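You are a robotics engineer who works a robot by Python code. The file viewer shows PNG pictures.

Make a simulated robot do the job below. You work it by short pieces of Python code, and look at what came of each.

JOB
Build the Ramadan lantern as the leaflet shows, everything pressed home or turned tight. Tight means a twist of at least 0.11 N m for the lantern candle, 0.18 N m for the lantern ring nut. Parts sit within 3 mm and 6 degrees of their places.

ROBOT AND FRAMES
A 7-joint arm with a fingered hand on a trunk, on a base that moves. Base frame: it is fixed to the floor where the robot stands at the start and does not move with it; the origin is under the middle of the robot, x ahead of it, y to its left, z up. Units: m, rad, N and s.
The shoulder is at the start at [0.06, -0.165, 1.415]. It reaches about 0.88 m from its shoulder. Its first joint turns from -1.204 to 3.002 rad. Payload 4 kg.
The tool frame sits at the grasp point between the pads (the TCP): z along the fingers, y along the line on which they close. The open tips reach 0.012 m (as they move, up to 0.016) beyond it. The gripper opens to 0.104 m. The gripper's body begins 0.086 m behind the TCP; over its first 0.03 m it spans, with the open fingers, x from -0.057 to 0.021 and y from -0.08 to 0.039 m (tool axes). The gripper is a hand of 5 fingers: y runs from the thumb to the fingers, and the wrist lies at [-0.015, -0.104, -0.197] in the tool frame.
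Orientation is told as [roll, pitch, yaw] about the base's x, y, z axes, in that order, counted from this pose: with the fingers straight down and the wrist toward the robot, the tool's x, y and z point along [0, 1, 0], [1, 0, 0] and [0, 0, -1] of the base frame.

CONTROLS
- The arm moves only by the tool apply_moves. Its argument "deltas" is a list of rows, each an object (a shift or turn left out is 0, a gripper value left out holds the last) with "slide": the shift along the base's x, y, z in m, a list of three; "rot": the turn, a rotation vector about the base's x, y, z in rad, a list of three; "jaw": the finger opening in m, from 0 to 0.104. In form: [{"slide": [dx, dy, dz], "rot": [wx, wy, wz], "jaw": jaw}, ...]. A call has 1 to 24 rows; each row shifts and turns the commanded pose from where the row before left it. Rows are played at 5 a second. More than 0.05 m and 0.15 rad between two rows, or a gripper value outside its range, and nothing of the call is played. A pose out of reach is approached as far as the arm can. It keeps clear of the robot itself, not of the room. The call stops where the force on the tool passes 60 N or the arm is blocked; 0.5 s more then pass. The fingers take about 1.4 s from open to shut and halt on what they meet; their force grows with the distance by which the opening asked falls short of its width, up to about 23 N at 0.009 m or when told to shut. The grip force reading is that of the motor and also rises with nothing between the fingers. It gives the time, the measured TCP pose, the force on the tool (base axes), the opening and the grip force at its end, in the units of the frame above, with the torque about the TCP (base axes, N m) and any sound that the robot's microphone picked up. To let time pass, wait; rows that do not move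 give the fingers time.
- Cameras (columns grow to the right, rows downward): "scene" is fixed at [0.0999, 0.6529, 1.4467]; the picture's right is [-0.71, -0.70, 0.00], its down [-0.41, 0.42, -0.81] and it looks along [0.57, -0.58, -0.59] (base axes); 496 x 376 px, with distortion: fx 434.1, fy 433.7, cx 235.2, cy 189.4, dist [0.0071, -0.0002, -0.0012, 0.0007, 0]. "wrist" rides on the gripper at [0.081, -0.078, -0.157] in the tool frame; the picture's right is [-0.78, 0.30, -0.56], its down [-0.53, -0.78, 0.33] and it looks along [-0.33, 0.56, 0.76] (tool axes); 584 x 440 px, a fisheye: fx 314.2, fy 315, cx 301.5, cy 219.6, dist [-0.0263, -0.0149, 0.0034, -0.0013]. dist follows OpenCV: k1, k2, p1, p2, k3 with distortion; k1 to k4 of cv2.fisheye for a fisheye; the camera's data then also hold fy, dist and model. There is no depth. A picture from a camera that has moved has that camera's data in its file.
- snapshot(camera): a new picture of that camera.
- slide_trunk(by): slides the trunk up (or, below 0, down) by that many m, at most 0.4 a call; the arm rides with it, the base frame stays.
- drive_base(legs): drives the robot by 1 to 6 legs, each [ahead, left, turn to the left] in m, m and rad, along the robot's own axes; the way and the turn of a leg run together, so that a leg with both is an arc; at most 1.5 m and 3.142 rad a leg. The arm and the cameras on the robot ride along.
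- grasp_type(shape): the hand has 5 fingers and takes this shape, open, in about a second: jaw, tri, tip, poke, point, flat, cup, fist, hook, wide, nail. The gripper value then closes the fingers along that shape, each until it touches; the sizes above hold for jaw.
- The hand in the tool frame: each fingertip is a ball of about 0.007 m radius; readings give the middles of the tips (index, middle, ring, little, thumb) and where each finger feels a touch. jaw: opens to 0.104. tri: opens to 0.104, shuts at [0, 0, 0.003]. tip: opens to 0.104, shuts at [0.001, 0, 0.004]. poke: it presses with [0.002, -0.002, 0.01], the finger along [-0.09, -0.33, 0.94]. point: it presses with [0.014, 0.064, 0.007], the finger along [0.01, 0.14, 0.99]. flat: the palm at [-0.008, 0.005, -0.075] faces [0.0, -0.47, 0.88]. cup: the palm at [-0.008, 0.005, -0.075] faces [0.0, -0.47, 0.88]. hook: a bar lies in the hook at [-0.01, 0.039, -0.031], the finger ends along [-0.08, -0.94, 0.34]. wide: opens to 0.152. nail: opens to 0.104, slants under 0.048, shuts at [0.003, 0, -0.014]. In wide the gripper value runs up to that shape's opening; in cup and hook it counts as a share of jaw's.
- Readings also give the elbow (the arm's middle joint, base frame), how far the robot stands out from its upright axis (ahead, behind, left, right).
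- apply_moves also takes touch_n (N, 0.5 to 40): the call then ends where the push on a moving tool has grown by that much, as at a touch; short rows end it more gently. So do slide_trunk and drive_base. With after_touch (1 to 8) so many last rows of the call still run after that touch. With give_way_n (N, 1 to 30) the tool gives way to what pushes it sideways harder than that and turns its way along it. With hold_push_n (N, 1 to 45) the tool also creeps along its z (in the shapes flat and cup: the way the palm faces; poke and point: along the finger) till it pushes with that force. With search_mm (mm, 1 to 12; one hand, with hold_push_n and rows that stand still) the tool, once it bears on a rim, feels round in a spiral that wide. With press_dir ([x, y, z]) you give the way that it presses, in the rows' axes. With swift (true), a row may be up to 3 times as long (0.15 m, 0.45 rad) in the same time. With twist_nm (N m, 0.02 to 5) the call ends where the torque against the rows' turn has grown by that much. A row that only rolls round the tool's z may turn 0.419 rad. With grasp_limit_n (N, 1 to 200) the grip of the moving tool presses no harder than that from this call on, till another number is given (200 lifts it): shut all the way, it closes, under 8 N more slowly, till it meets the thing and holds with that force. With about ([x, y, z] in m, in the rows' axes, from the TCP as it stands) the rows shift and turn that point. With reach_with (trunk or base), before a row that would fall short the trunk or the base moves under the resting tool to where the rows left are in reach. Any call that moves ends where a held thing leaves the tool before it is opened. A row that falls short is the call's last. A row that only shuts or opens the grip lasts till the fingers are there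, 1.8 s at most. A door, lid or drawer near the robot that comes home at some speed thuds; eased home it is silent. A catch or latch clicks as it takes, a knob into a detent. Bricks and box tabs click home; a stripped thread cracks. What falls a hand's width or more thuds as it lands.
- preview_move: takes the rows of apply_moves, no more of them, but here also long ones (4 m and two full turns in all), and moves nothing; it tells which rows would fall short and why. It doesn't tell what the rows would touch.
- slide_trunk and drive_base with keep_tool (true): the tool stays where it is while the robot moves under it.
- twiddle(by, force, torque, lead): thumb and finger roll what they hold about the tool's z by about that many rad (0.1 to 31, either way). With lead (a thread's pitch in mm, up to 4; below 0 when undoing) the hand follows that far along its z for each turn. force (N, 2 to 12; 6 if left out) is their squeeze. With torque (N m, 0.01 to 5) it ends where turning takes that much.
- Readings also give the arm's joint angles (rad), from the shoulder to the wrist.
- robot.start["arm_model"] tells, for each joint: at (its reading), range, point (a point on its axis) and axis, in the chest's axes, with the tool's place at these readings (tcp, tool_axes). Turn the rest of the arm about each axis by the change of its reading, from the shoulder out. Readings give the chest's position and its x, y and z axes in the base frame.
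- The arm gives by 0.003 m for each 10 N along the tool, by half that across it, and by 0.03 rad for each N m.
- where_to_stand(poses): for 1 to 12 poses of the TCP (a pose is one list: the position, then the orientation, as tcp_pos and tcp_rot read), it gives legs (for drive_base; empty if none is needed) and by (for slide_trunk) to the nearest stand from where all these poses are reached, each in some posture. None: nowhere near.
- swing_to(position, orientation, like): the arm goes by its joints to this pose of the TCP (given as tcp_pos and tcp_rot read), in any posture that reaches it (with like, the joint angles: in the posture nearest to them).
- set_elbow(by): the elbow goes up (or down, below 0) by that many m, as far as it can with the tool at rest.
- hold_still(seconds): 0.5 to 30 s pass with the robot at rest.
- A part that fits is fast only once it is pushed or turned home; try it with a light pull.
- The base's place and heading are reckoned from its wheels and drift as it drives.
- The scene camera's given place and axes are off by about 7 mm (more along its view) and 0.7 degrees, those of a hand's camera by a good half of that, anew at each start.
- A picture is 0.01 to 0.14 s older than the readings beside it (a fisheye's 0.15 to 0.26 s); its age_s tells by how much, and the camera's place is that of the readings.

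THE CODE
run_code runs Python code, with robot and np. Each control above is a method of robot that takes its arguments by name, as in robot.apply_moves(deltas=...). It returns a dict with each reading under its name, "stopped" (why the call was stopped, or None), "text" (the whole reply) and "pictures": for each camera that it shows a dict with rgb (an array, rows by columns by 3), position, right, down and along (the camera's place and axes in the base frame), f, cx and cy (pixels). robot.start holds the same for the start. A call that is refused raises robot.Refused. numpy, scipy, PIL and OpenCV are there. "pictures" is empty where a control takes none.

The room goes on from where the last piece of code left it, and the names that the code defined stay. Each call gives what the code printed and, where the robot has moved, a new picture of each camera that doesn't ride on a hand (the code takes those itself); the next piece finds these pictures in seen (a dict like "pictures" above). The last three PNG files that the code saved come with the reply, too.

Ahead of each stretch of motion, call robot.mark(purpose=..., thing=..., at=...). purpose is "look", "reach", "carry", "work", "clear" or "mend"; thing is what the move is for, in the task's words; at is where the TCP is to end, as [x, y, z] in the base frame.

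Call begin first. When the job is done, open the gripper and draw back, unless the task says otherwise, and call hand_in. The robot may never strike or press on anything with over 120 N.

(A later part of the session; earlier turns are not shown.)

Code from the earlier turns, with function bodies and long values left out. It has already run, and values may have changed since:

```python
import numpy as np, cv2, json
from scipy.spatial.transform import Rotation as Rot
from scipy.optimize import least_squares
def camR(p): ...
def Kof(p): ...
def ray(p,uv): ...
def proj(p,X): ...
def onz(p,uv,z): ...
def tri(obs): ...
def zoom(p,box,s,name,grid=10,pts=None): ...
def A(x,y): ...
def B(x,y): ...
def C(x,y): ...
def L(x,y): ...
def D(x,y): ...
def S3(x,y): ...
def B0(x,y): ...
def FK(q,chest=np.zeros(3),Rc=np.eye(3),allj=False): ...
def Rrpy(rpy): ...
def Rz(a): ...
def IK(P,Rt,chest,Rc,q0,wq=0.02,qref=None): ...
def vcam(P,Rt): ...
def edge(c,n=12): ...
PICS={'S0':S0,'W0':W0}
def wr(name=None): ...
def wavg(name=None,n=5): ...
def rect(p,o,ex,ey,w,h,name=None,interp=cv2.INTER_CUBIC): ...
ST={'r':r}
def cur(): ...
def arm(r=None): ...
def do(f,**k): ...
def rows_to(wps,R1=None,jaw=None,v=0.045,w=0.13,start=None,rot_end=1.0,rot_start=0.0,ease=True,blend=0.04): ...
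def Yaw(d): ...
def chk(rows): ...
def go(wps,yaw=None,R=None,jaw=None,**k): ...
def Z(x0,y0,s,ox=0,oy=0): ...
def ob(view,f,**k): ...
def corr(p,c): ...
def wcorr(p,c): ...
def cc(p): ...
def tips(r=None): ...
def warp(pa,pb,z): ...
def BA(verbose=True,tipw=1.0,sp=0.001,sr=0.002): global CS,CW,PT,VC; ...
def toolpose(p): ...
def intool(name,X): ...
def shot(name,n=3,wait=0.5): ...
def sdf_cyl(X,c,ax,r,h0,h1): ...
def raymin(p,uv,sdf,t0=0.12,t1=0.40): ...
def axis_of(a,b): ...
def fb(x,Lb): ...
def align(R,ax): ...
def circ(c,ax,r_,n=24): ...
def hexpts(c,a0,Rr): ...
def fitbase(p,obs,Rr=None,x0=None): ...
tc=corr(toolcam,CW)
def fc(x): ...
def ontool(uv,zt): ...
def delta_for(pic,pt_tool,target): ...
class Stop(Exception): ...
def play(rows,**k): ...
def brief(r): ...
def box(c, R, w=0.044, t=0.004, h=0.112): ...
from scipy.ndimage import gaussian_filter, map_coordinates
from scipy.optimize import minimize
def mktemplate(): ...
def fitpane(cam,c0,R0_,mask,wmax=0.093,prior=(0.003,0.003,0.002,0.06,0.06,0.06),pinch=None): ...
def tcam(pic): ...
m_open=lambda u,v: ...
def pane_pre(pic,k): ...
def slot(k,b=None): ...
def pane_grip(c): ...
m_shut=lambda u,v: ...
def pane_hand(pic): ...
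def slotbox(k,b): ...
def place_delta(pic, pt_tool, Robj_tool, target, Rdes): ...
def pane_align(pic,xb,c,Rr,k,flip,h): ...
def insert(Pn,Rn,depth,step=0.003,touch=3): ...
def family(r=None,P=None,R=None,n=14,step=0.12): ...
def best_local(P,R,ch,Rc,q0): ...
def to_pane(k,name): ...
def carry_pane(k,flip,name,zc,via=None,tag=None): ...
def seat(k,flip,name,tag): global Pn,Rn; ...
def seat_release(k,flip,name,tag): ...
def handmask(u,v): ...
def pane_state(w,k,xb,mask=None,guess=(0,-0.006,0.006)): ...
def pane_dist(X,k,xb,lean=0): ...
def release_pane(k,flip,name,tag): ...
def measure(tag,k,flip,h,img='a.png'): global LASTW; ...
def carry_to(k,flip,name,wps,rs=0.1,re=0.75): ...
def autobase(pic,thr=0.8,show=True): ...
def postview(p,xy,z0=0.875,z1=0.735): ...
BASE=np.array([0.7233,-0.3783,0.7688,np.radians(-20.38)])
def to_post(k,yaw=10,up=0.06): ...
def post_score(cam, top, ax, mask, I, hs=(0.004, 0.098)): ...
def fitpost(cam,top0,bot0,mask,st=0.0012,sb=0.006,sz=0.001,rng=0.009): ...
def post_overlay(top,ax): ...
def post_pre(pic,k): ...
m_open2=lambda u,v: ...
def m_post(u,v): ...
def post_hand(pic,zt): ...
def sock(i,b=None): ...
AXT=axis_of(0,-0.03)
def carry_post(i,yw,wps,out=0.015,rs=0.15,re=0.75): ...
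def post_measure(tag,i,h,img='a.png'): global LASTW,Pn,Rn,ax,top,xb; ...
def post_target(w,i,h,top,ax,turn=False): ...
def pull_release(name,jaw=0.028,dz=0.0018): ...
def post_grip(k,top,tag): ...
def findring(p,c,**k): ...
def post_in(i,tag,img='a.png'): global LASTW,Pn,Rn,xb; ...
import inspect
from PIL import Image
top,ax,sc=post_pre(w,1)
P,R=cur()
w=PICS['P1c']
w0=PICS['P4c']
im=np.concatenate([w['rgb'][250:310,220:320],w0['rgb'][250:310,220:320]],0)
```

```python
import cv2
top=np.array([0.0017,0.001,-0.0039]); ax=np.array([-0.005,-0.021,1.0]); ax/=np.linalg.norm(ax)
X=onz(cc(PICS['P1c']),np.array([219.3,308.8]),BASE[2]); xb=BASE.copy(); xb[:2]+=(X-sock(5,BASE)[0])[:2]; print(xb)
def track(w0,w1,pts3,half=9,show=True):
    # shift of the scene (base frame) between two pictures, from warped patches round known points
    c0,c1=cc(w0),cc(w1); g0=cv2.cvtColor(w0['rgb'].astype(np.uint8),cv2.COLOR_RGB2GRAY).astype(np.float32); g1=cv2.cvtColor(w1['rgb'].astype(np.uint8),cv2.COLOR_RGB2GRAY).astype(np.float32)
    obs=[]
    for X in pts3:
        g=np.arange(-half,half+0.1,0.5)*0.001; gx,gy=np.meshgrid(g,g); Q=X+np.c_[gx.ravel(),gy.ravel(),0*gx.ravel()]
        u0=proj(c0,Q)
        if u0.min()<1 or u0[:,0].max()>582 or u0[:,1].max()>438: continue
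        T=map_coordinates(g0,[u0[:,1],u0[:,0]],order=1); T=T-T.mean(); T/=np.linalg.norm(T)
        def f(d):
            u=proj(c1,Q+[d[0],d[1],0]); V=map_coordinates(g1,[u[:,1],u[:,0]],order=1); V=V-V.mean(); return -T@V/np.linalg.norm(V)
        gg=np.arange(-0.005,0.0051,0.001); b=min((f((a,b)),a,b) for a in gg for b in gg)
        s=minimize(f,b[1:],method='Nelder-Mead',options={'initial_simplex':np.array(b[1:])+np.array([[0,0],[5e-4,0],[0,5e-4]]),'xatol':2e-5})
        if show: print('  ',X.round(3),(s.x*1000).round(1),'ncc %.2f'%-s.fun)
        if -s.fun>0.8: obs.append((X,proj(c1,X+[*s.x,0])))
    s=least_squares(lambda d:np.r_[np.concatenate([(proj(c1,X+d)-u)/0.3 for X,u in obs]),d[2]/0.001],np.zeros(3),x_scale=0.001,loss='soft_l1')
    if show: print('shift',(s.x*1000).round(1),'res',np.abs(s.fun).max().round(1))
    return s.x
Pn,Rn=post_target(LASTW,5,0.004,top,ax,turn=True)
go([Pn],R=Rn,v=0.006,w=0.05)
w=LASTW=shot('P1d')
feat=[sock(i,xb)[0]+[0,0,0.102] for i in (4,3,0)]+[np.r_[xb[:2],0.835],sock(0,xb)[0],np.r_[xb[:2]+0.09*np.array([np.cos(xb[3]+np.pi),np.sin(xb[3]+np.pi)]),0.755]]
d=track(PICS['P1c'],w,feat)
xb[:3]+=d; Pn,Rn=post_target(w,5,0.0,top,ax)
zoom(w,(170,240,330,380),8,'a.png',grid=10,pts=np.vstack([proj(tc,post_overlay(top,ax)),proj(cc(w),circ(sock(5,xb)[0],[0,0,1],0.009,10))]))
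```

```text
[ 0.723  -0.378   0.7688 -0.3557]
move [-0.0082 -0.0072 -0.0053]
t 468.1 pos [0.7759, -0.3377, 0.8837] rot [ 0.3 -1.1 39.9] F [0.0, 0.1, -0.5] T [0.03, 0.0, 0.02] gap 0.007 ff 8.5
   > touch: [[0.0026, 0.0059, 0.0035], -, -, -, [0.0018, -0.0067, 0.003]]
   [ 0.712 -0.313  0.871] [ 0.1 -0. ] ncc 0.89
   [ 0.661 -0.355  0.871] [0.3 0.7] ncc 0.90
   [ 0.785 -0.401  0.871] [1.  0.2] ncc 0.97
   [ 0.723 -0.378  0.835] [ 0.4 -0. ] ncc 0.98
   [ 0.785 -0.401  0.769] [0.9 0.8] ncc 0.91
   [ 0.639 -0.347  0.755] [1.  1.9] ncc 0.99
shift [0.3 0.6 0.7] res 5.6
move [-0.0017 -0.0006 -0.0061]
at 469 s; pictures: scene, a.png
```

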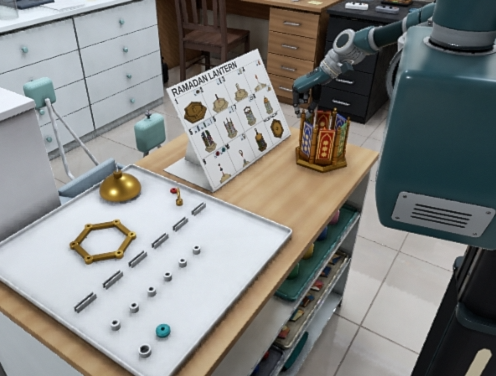

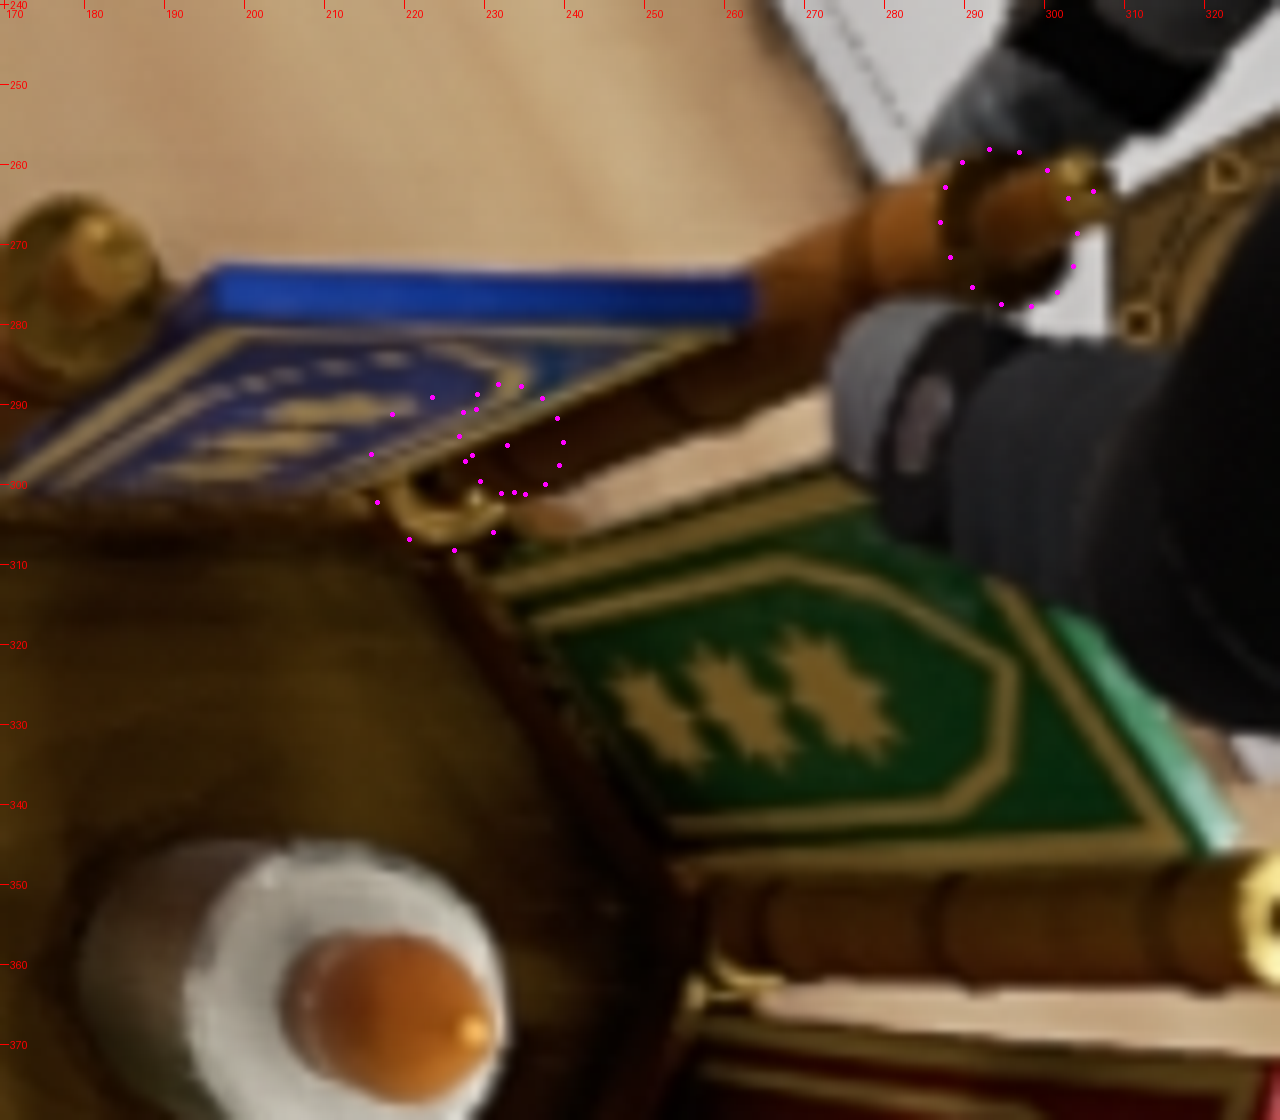

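```python
Pn=Pn+[0.0005,0,0]
robot.mark(purpose='work',thing='post',at=(Pn+[0,0,-0.013]).tolist())
r=insert(Pn,Rn,0.016,touch=5)
```

```text
t 471.4 pos [0.7745, -0.3384, 0.864] rot [ 0.3 -1.3 39.6] F [2.5, 0.8, 0.1] T [-0.01, 0.02, 0.0] gap 0.0075 ff 8.0
   > touch: [[0.002, 0.0072, 0.004], -, -, -, [0.002, -0.0044, 0.0033]]
   > heard: snap
   > stopped in row 10: the force on the tool changed by as much as was asked; the commanded pose now lies on the row's line, as far along as the tool got
   depth below rim: 0.0135
at 471 s; pictures: scene
```

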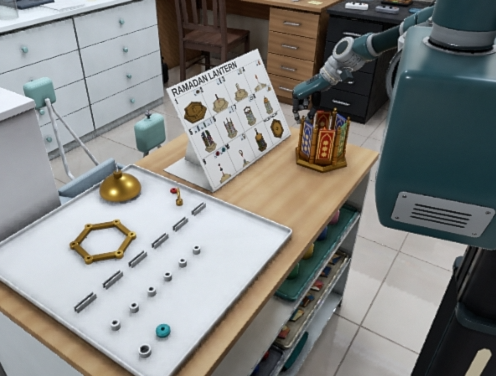

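```python
pull_release('post',dz=0.0022)
w=shot('P1e',wait=0)
zoom(w,(90,200,390,440),4,'a.png',grid=20)
```

```text
t 472.2 pos [0.7741, -0.3385, 0.8647] rot [ 0.3 -1.2 39.9] F [1.7, -0.5, -3.7] T [-0.04, -0.01, 0.01] gap 0.0075 ff 8.0
   > mean force: [2.4, -0.55, -2.75]
   > touch: [[0.0019, 0.0067, 0.005], -, -, -, [0.0019, -0.0051, 0.0023]]
t 473.3 pos [0.7744, -0.3385, 0.8656] rot [ 0.4 -1.2 39.7] F [0.5, -0.7, 0.2] T [-0.01, 0.0, -0.01] gap 0.0219 ff 0.2
   > mean force: [0.48, -0.35, -0.72]
at 473 s; pictures: scene, a.png
```

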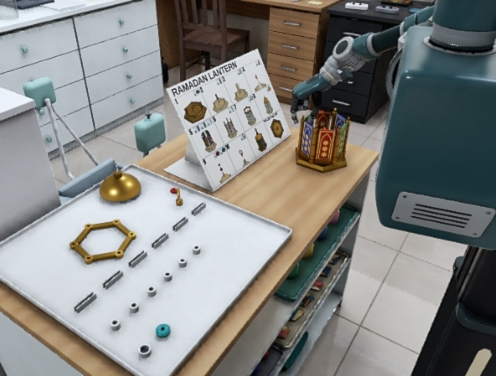

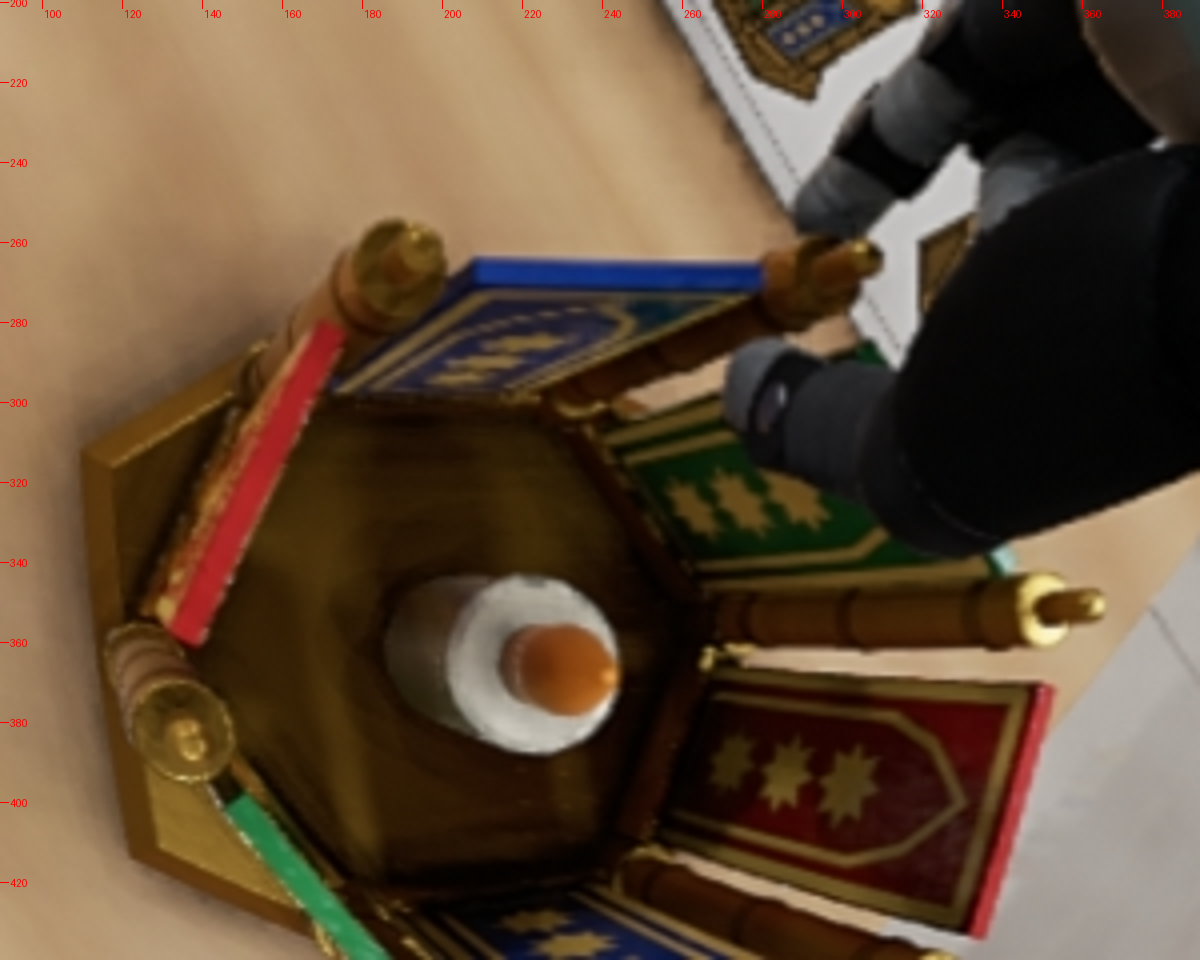

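```python
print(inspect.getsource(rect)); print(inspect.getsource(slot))
def topview(w,xb,z=0.868,file='a.png',half=0.085,res=0.00017):
    p=cc(w); g=np.arange(-half,half,res); gx,gy=np.meshgrid(g,g)
    Q=np.c_[xb[0]-gy.ravel(),xb[1]-gx.ravel(),np.full(gx.size,z)]   # up=+x, left=+y
    uv=proj(p,Q); im=np.stack([map_coordinates(w['rgb'][...,k].astype(float),[uv[:,1],uv[:,0]],order=3) for k in range(3)],1).reshape(len(g),len(g),3).clip(0,255).astype(np.uint8)
    def px(X): return (int(round(((xb[1]-X[1])+half)/res)),int(round(((xb[0]-X[0])+half)/res)))
    im=np.ascontiguousarray(im)
    for i in range(6):
        cv2.circle(im,px(sock(i,xb)[0]),int(0.007/res),(255,0,255),1)
        s,a=slot(i,xb); n=np.array([np.cos(np.radians(a)),np.sin(np.radians(a)),0]); t=np.cross([0,0,1],n)
        cv2.polylines(im,[np.array([px(s+t*u*0.022+n*v*0.002) for u,v in((1,1),(1,-1),(-1,-1),(-1,1))])],True,(255,255,0),1)
    Image.fromarray(im).save(file)
topview(PICS['P1e'],BASE)
topview(PICS['P2f'],np.array([0.7218,-0.3786,0.7688,BASE[3]]),file='b.png')
pane_state(PICS['P1e'],5,BASE,mask=lambda u,v:(v>436)|(v<360))
```

```text
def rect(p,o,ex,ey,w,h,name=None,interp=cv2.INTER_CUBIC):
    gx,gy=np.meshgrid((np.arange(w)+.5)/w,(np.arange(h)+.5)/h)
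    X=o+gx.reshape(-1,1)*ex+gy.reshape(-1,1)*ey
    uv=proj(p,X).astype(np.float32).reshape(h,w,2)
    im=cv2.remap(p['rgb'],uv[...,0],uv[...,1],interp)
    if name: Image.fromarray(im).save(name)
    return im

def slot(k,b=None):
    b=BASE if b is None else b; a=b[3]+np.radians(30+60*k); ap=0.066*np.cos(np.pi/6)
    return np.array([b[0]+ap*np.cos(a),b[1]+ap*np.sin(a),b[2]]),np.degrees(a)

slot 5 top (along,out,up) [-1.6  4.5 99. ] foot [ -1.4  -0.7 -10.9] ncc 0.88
at 473 s; pictures: a.png, b.png
```

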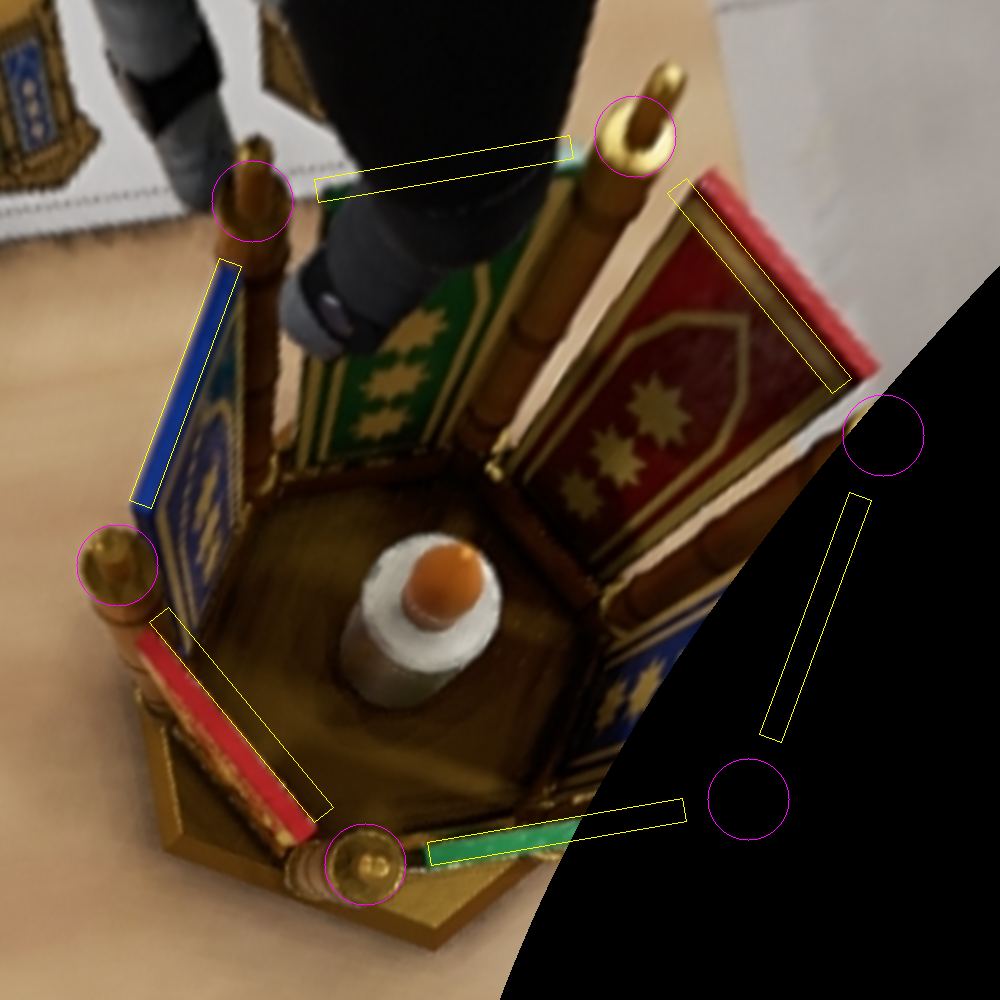

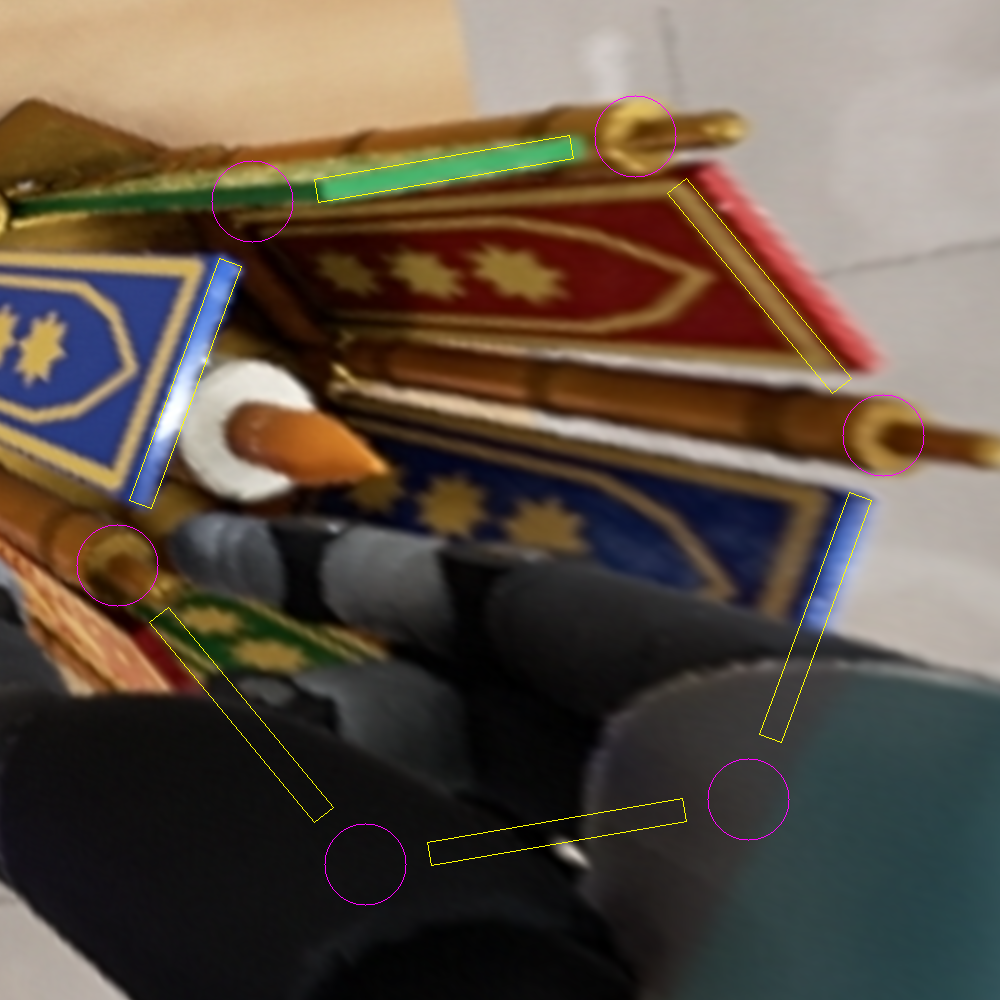

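```python
s5,a5=slot(5,BASE); n5=np.array([np.cos(np.radians(a5)),np.sin(np.radians(a5)),0])
robot.mark(purpose='mend',thing='pane',at=[s5[0],s5[1],0.866])
P,R=cur()
go([P+[0,0,0.045],[s5[0]+0.01,s5[1]+0.03,0.92],[s5[0],s5[1],0.905],[s5[0],s5[1],0.866]],yaw=a5-360,rot_start=0.18,rot_end=0.8,blend=0.015,jaw=0.028); arm()
w=shot('M5a'); tips()
topview(w,BASE)
```

```text
t 478.2 pos [0.7604, -0.4226, 0.865] rot [  0.   -0.1 -50.5] F [0.3, -0.8, -0.3] T [-0.02, -0.02, 0.01] gap 0.0255 ff 0.0
   q [0.654, 1.868, -1.422, 1.682, 0.836, -0.707, 1.766] elb [0.4442, -0.3693, 1.2802] chest [0.2281, 0.0736, 1.2141]
   tips [[0.0002, 0.0209, 0.0055], [-0.0088, -0.0043, -0.0474], [-0.0254, -0.0069, -0.0541], [-0.0363, -0.0084, -0.062], [0.0003, -0.0216, 0.0035]]
at 479 s; pictures: scene, a.png
```

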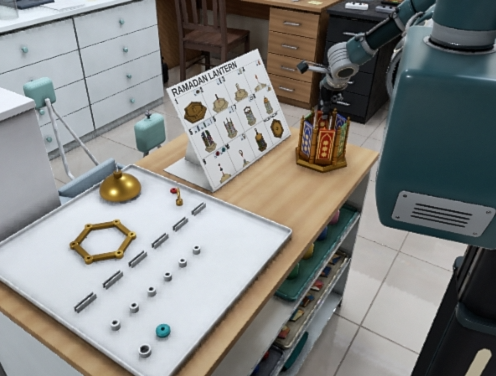

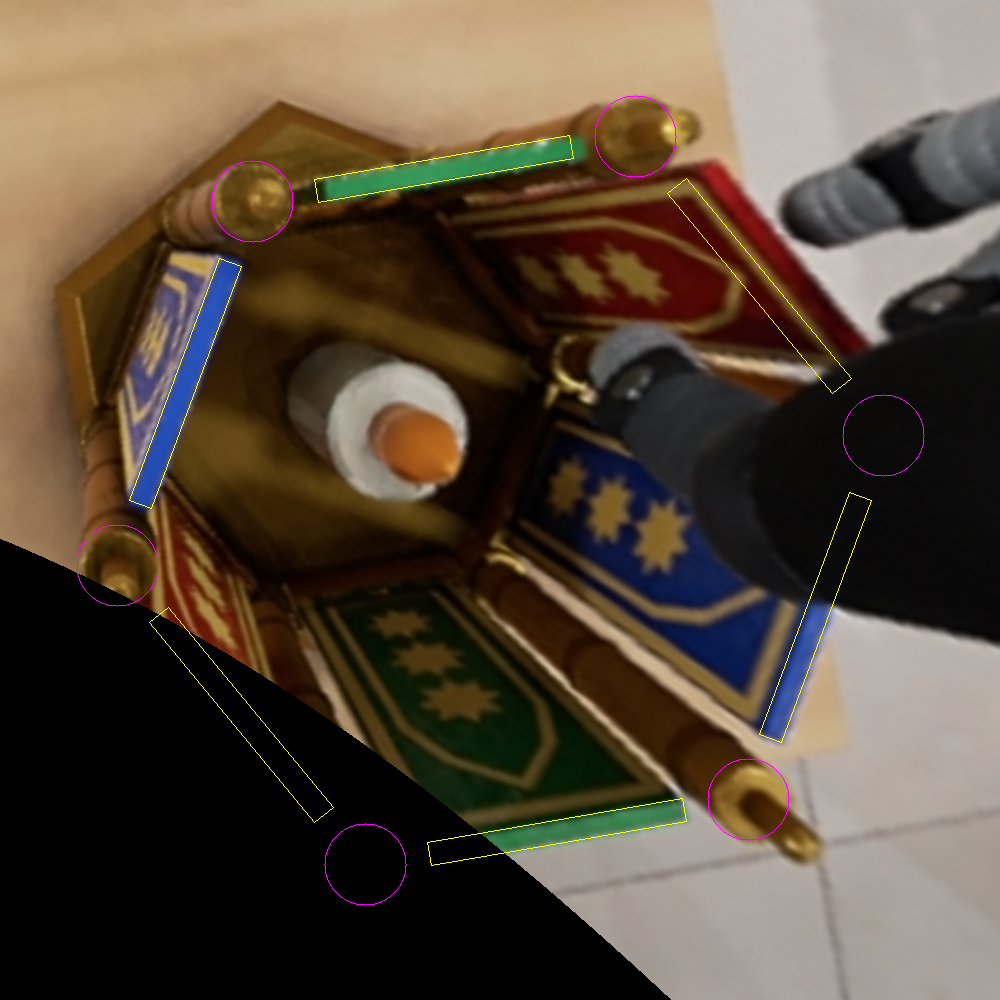

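```python
r=do(robot.apply_moves,deltas=[{'slide':[-0.0003,0.0003,0],'jaw':0.018},{'jaw':0.013},{'jaw':0.009},{'jaw':0.006},{},{},{}],grasp_limit_n=2); tips()
r=do(robot.apply_moves,deltas=[{'jaw':0.012},{'jaw':0.028},{}],grasp_limit_n=200)
w=shot('M5b')
topview(w,BASE)
```

```text
t 481.4 pos [0.7604, -0.4227, 0.8652] rot [  0.   -0.2 -50.5] F [-0.5, -0.6, 0.3] T [-0.02, 0.0, -0.03] gap 0.0071 ff 0.1
   > mean force: [-0.14, -0.01, -0.19]
   tips [[0.0005, 0.0097, 0.004], [-0.0088, -0.0043, -0.0474], [-0.0254, -0.0069, -0.0541], [-0.0354, -0.0081, -0.0611], [0.0012, -0.0109, 0.0032]]
t 482.8 pos [0.7604, -0.4227, 0.8652] rot [  0.   -0.2 -50.5] F [0.0, -0.4, 0.0] T [-0.01, -0.01, 0.03] gap 0.0283 ff 0.0
   > mean force: [-0.11, 0.05, -0.02]
at 483 s; pictures: scene, a.png
```

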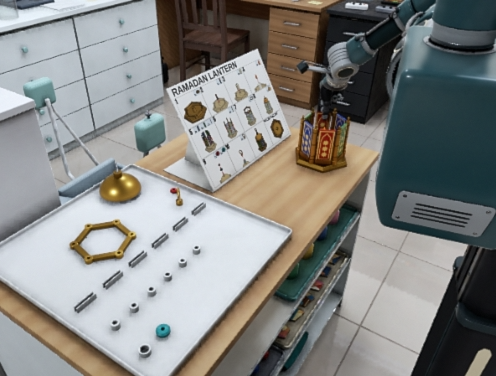

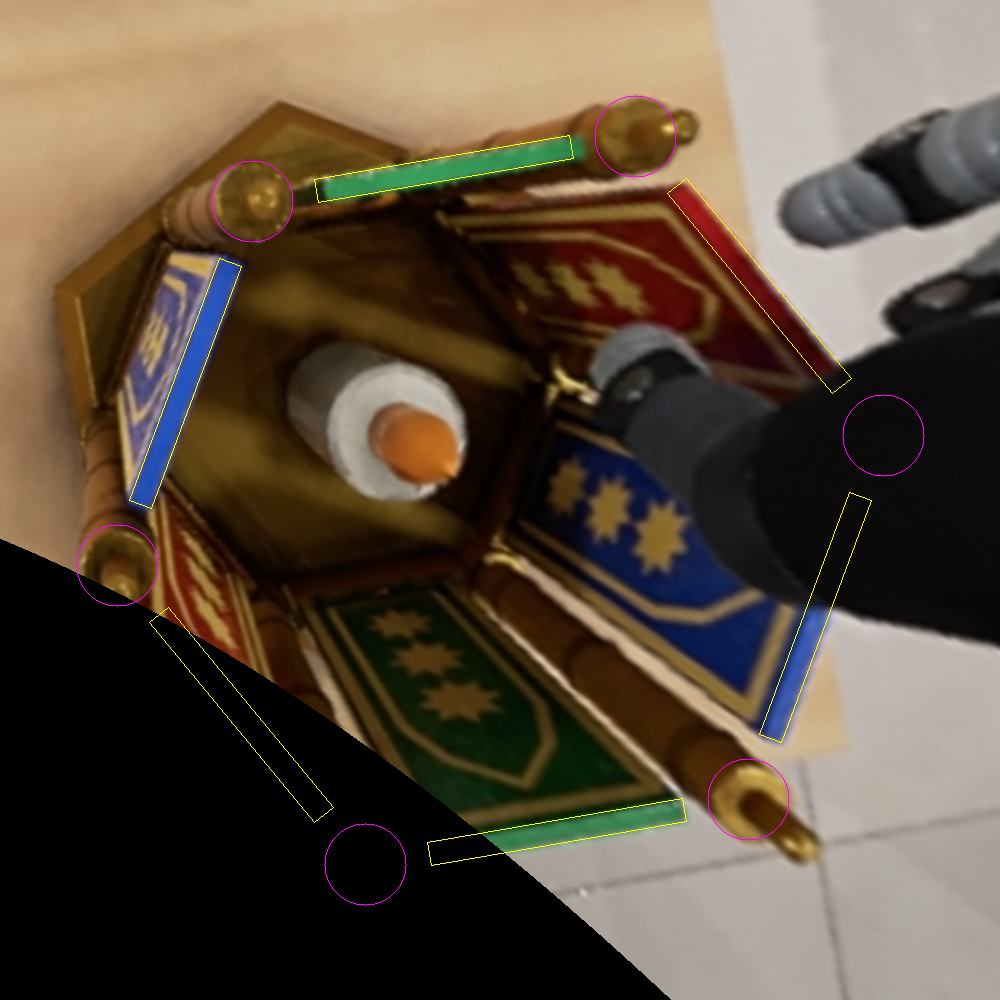

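```python
s2,a2=slot(2,BASE)
robot.mark(purpose='mend',thing='pane',at=[s2[0],s2[1],0.866])
P,R=cur()
go([P+[0,0,0.034],[s2[0],s2[1],0.90],[s2[0],s2[1],0.866]],yaw=a5-360,blend=0.012,jaw=0.028); arm()
w=shot('M2a'); tips()
topview(w,BASE,half=0.095,res=0.00019); print(s2)
```

```text
t 485.5 pos [0.6873, -0.3352, 0.8653] rot [  0.    0.1 -50.5] F [0.2, -0.2, 0.4] T [-0.03, -0.01, -0.01] gap 0.0282 ff 0.0
   q [0.684, 1.958, -1.503, 2.089, 0.59, -0.913, 2.101] elb [0.4176, -0.3682, 1.301] chest [0.2276, 0.074, 1.214]
   tips [[0.0002, 0.021, 0.0042], [-0.0088, -0.0043, -0.0474], [-0.0254, -0.0069, -0.0541], [-0.0354, -0.0081, -0.0611], [0.0006, -0.0225, 0.0037]]
[ 0.6869 -0.3343  0.7688]
at 486 s; pictures: scene, a.png
```

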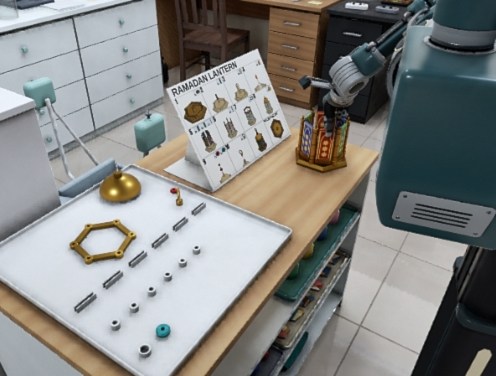

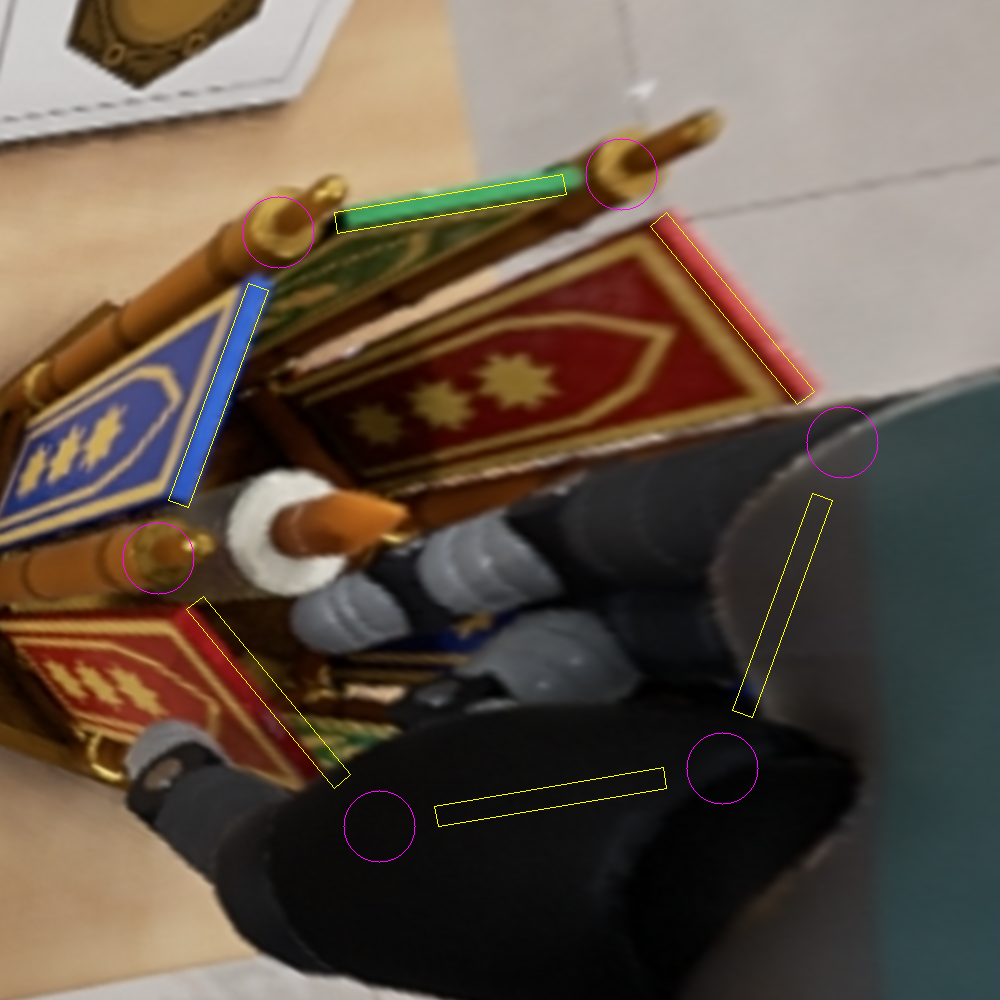

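```python
r=do(robot.apply_moves,deltas=[{'slide':(n5*0.0008).tolist(),'jaw':0.018},{'jaw':0.013},{'jaw':0.009},{'jaw':0.006},{},{},{}],grasp_limit_n=2); tips()
r=do(robot.apply_moves,deltas=[{'jaw':0.012},{'jaw':0.028},{}],grasp_limit_n=200)
w=shot('M2b')
topview(w,BASE+[0.0012,-0.0005,0,0],half=0.095,res=0.00019)
```

```text
t 489.2 pos [0.6863, -0.3358, 0.8651] rot [  0.    0.1 -50.5] F [0.7, -0.2, -0.5] T [0.0, -0.03, -0.02] gap 0.0078 ff 0.1
   > mean force: [-0.09, -0.11, -0.13]
   tips [[0.0015, 0.0095, 0.004], [-0.0088, -0.0043, -0.0474], [-0.0254, -0.0069, -0.0541], [-0.0361, -0.0078, -0.0622], [-0.0004, -0.0113, 0.0032]]
t 490.6 pos [0.6863, -0.3358, 0.8651] rot [  0.    0.1 -50.5] F [0.2, -0.6, -0.8] T [0.01, -0.01, 0.01] gap 0.0283 ff 0.0
   > mean force: [0.08, 0.26, 0.14]
at 491 s; pictures: scene, a.png
```

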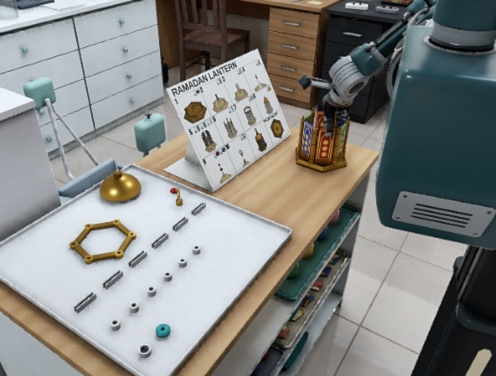

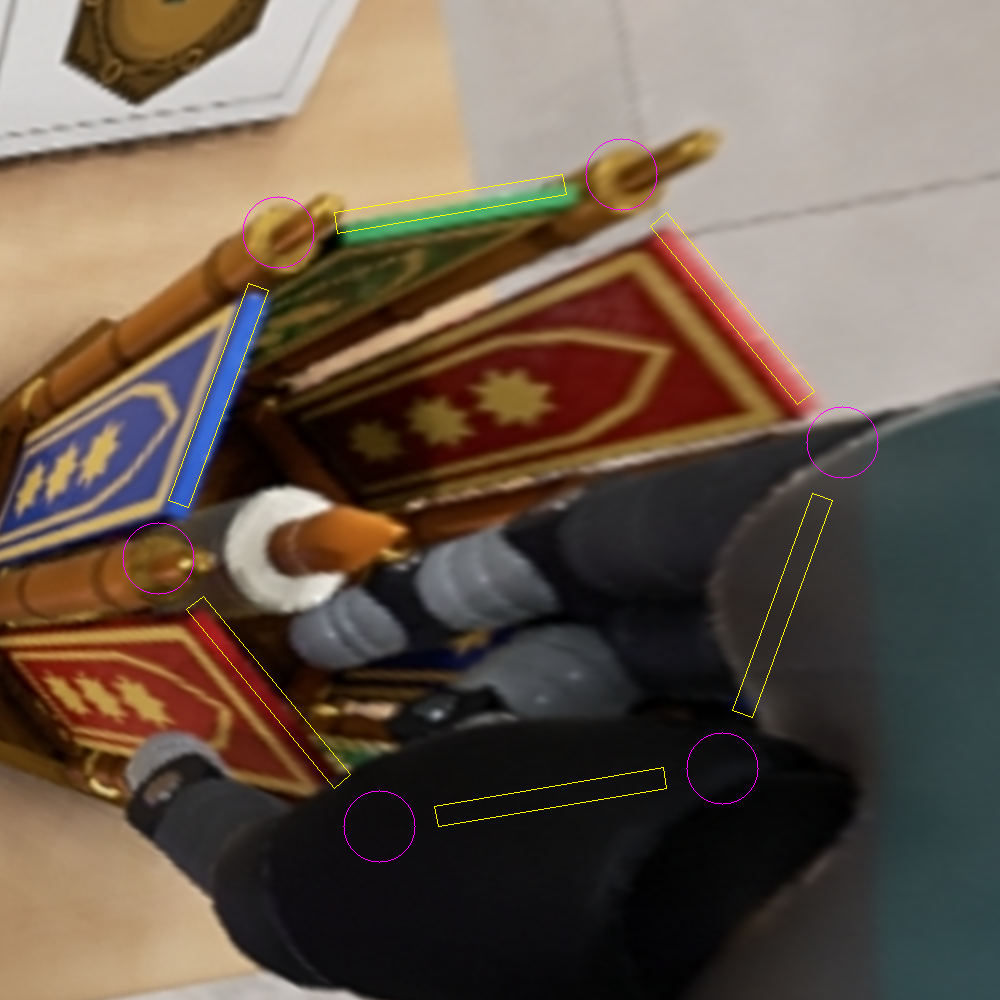

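```python
FH=np.array([(0.8233,0.3681),(0.8893,0.3678),(0.9218,0.3102),(0.8881,0.2531),(0.823,0.254),(0.7895,0.3111)]); FC=FH.mean(0); print(FC,[np.degrees(np.arctan2(*(h-FC)[::-1])).round(1) for h in FH])
robot.mark(purpose='reach',thing='frame',at=[FC[0],FC[1],0.757])
P,R=cur()
go([P+[0,0,0.05],[0.77,-0.06,0.925],[0.84,0.22,0.89],[FC[0]-0.002,FC[1]+0.003,0.815]],yaw=29.6,rot_start=0.08,rot_end=0.85,blend=0.03); arm()
r=do(robot.grasp_type,shape='wide'); tips()
w=shot('F1')
zoom(w,(0,0,584,440),2,'a.png',grid=50,pts=proj(cc(w),np.c_[FH,np.full(6,0.7555)]))
```

```text
[0.8558 0.3107] [np.float64(119.6), np.float64(59.6), np.float64(-0.4), np.float64(-60.8), np.float64(-120.1), np.float64(179.7)]
t 495.2 pos [0.8538, 0.3152, 0.8172] rot [ 0.2  0.2 29.9] F [-0.2, -0.4, -0.2] T [-0.02, 0.02, -0.02] gap 0.0283 ff 0.0
   q [0.998, 0.408, -1.229, 1.286, 0.579, -1.038, 0.848] elb [0.6462, -0.045, 1.0434] chest [0.2303, 0.0776, 1.2128]
t 496.1 pos [0.8539, 0.315, 0.8171] rot [ 0.2  0.1 29.9] F [0.1, 0.3, -0.5] T [-0.02, -0.03, 0.03] gap 0.1475 ff 0.0
   tips [[0.0054, 0.0816, -0.0127], [-0.0114, 0.0823, -0.0121], [-0.0282, 0.075, -0.012], [-0.0462, 0.0712, -0.0296], [-0.0007, -0.0818, -0.0126]]
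at 497 s; pictures: scene, a.png
```

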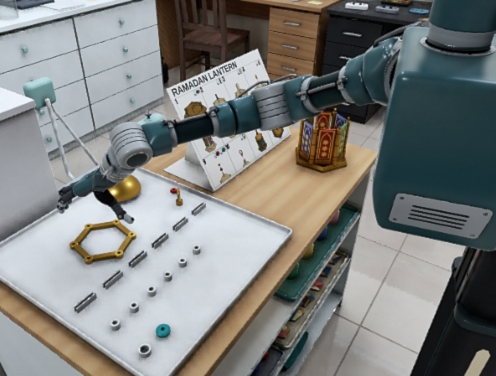

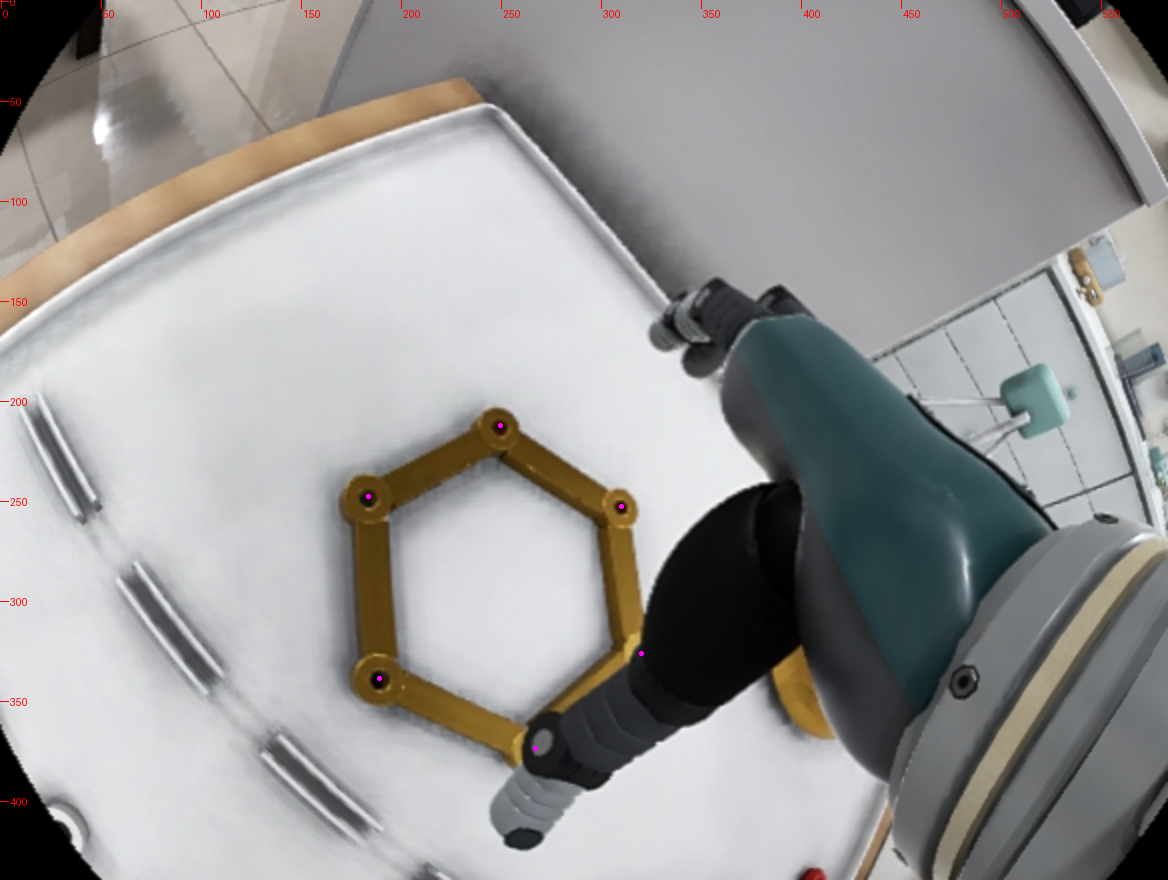

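```python
w=PICS['F1']
zoom(w,(160,195,335,390),6,'a.png',grid=10)
im=rect(cc(w),np.array([FC[0]+0.085,FC[1]+0.085,0.7555]),np.array([0,-0.17,0]),np.array([-0.17,0,0]),1020,1020)
for k in range(0,171,10):
    cv2.line(im,(k*6,0),(k*6,12),(255,0,0),1); cv2.line(im,(0,k*6),(12,k*6),(255,0,0),1)
Image.fromarray(im).save('b.png')
```

```text
at 497 s; pictures: a.png, b.png
```

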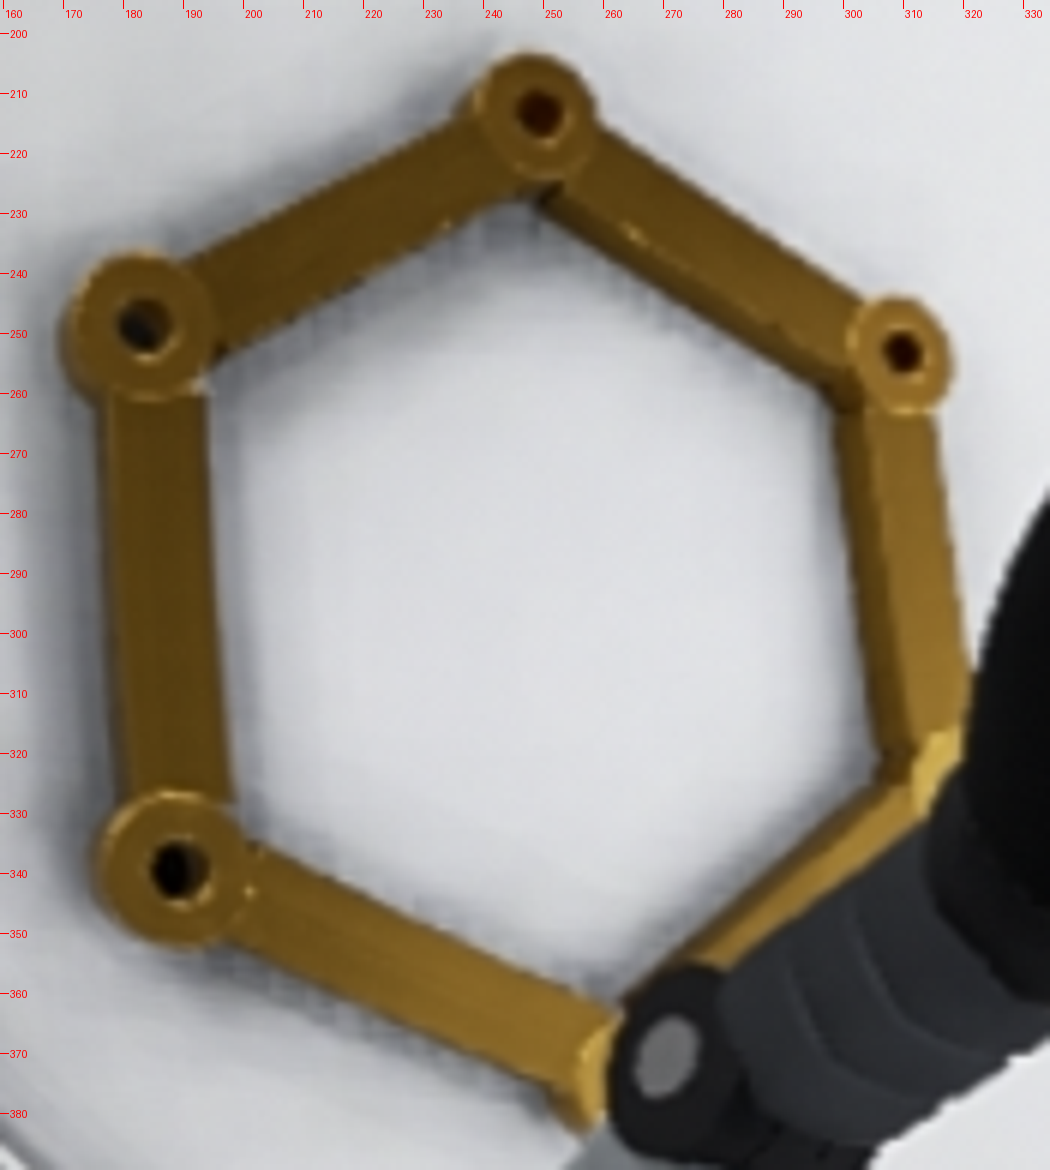

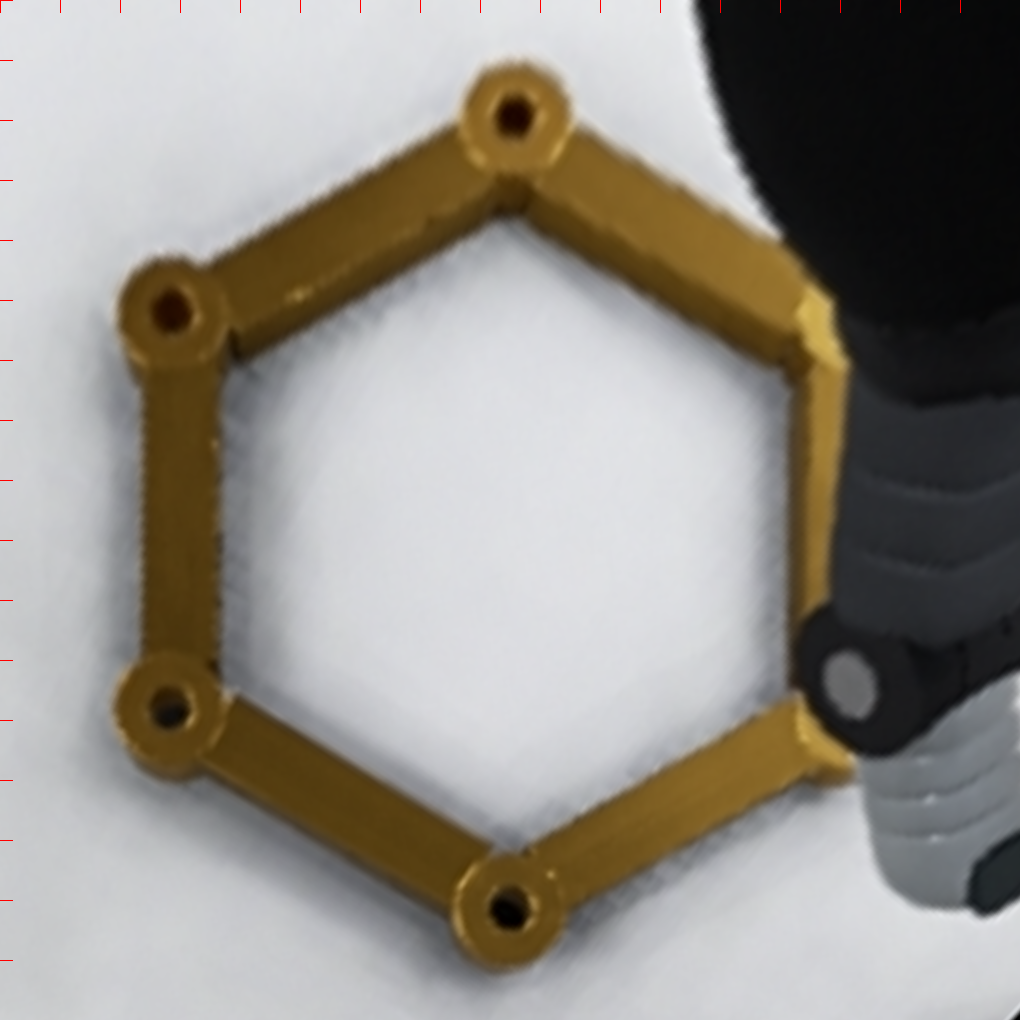

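```python
c=cc(PICS['F1']); o=np.array(c['position']); print(o)
n=np.array([np.cos(np.radians(-30.4)),np.sin(np.radians(-30.4)),0]); e=np.r_[FC,0.7555]+n*0.05
t_=((e-o)@n)/(o[2]-0.7555); print('tan',t_,'thickness',0.0061/t_*(1+0.0061/t_/0.22))
def blob(pic,uv,r=7,dark=True):
    g=pic['rgb'].astype(float); g=g[...,0]*0.5+g[...,1]*0.5
    uv=np.array(uv,float)
    for it in range(4):
        a=np.arange(-r,r+0.01,0.25); gx,gy=np.meshgrid(a,a); m=gx**2+gy**2<r*r
        V=map_coordinates(g,[uv[1]+gy,uv[0]+gx],order=1)
        ring=np.median(V[m&(gx**2+gy**2>(0.8*r)**2)]); lo=V[m].min()
        wgt=np.clip((ring-V)/(ring-lo+1e-6)-0.2,0,0.4)*m
        uv=uv+[(wgt*gx).sum()/wgt.sum(),(wgt*gy).sum()/wgt.sum()]
    return uv
uvs={i:blob(PICS['F1'],proj(c,np.r_[FH[i],0.7555])) for i in (0,1,2,5)}
angs={0:120,1:60,2:0,3:-60,4:-120,5:180}
def fhole(x,i):
    a=np.radians(angs[i]); return x[:3]+Rot.from_rotvec(x[3:6]).as_matrix()@np.array([0.066*np.cos(a),0.066*np.sin(a),0])
s=least_squares(lambda x:np.r_[np.concatenate([(proj(c,fhole(x,i))-u)/0.3 for i,u in uvs.items()]),x[3]/0.005,x[4]/0.005],np.r_[FC,0.7555,0,0,0],x_scale=0.001)
FX=s.x; print(FX,np.degrees(FX[3:]),s.fun.round(1))
print(ST['r']['text'])
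```

```text
[0.7458 0.3412 0.9755]
tan 0.7284545580844954 thickness 0.008692628970126405
[ 0.8553  0.3103  0.7554  0.001  -0.0012 -0.0065] [ 0.058  -0.0675 -0.3726] [-0.3 -0.4 -0.3  0.3  0.2  0.2  0.4 -0.   0.2 -0.2]
time: 496.6
tcp_pos: [0.8539, 0.315, 0.8172]
tcp_rot: [0.003, 0.002, 0.521]
contact_force: [-0.1, -0.1, -0.8]
mean force: [0.03, -0.1, -0.1]
torque: [0.01, -0.02, -0.01]
finger_gap: 0.1515
finger_force: 0.1
shape: wide
fingertips: [[0.0068, 0.0813, -0.0146], [-0.0106, 0.0828, -0.0129], [-0.027, 0.0834, -0.0167], [-0.0461, 0.0763, -0.0383], [-0.0001, -0.0848, -0.0153]]
joint angles: [0.997, 0.41, -1.229, 1.288, 0.576, -1.038, 0.852]
elbow: [0.6433, -0.0409, 1.0458]
trunk travel left (down, up): [-0.709, 0.201]
robot x, y, heading: [0.2253, 0.0772, 0.42]
stands out: [0.769, 0.24, 0.24, 0.363]
chest position: [0.2303, 0.0775, 1.2128]
chest axes: [[0.9122, 0.4097, -0.0031], [-0.4097, 0.9122, 0.0018], [0.0036, -0.0004, 1.0]]
at 497 s; pictures: none, as the robot has not moved
```

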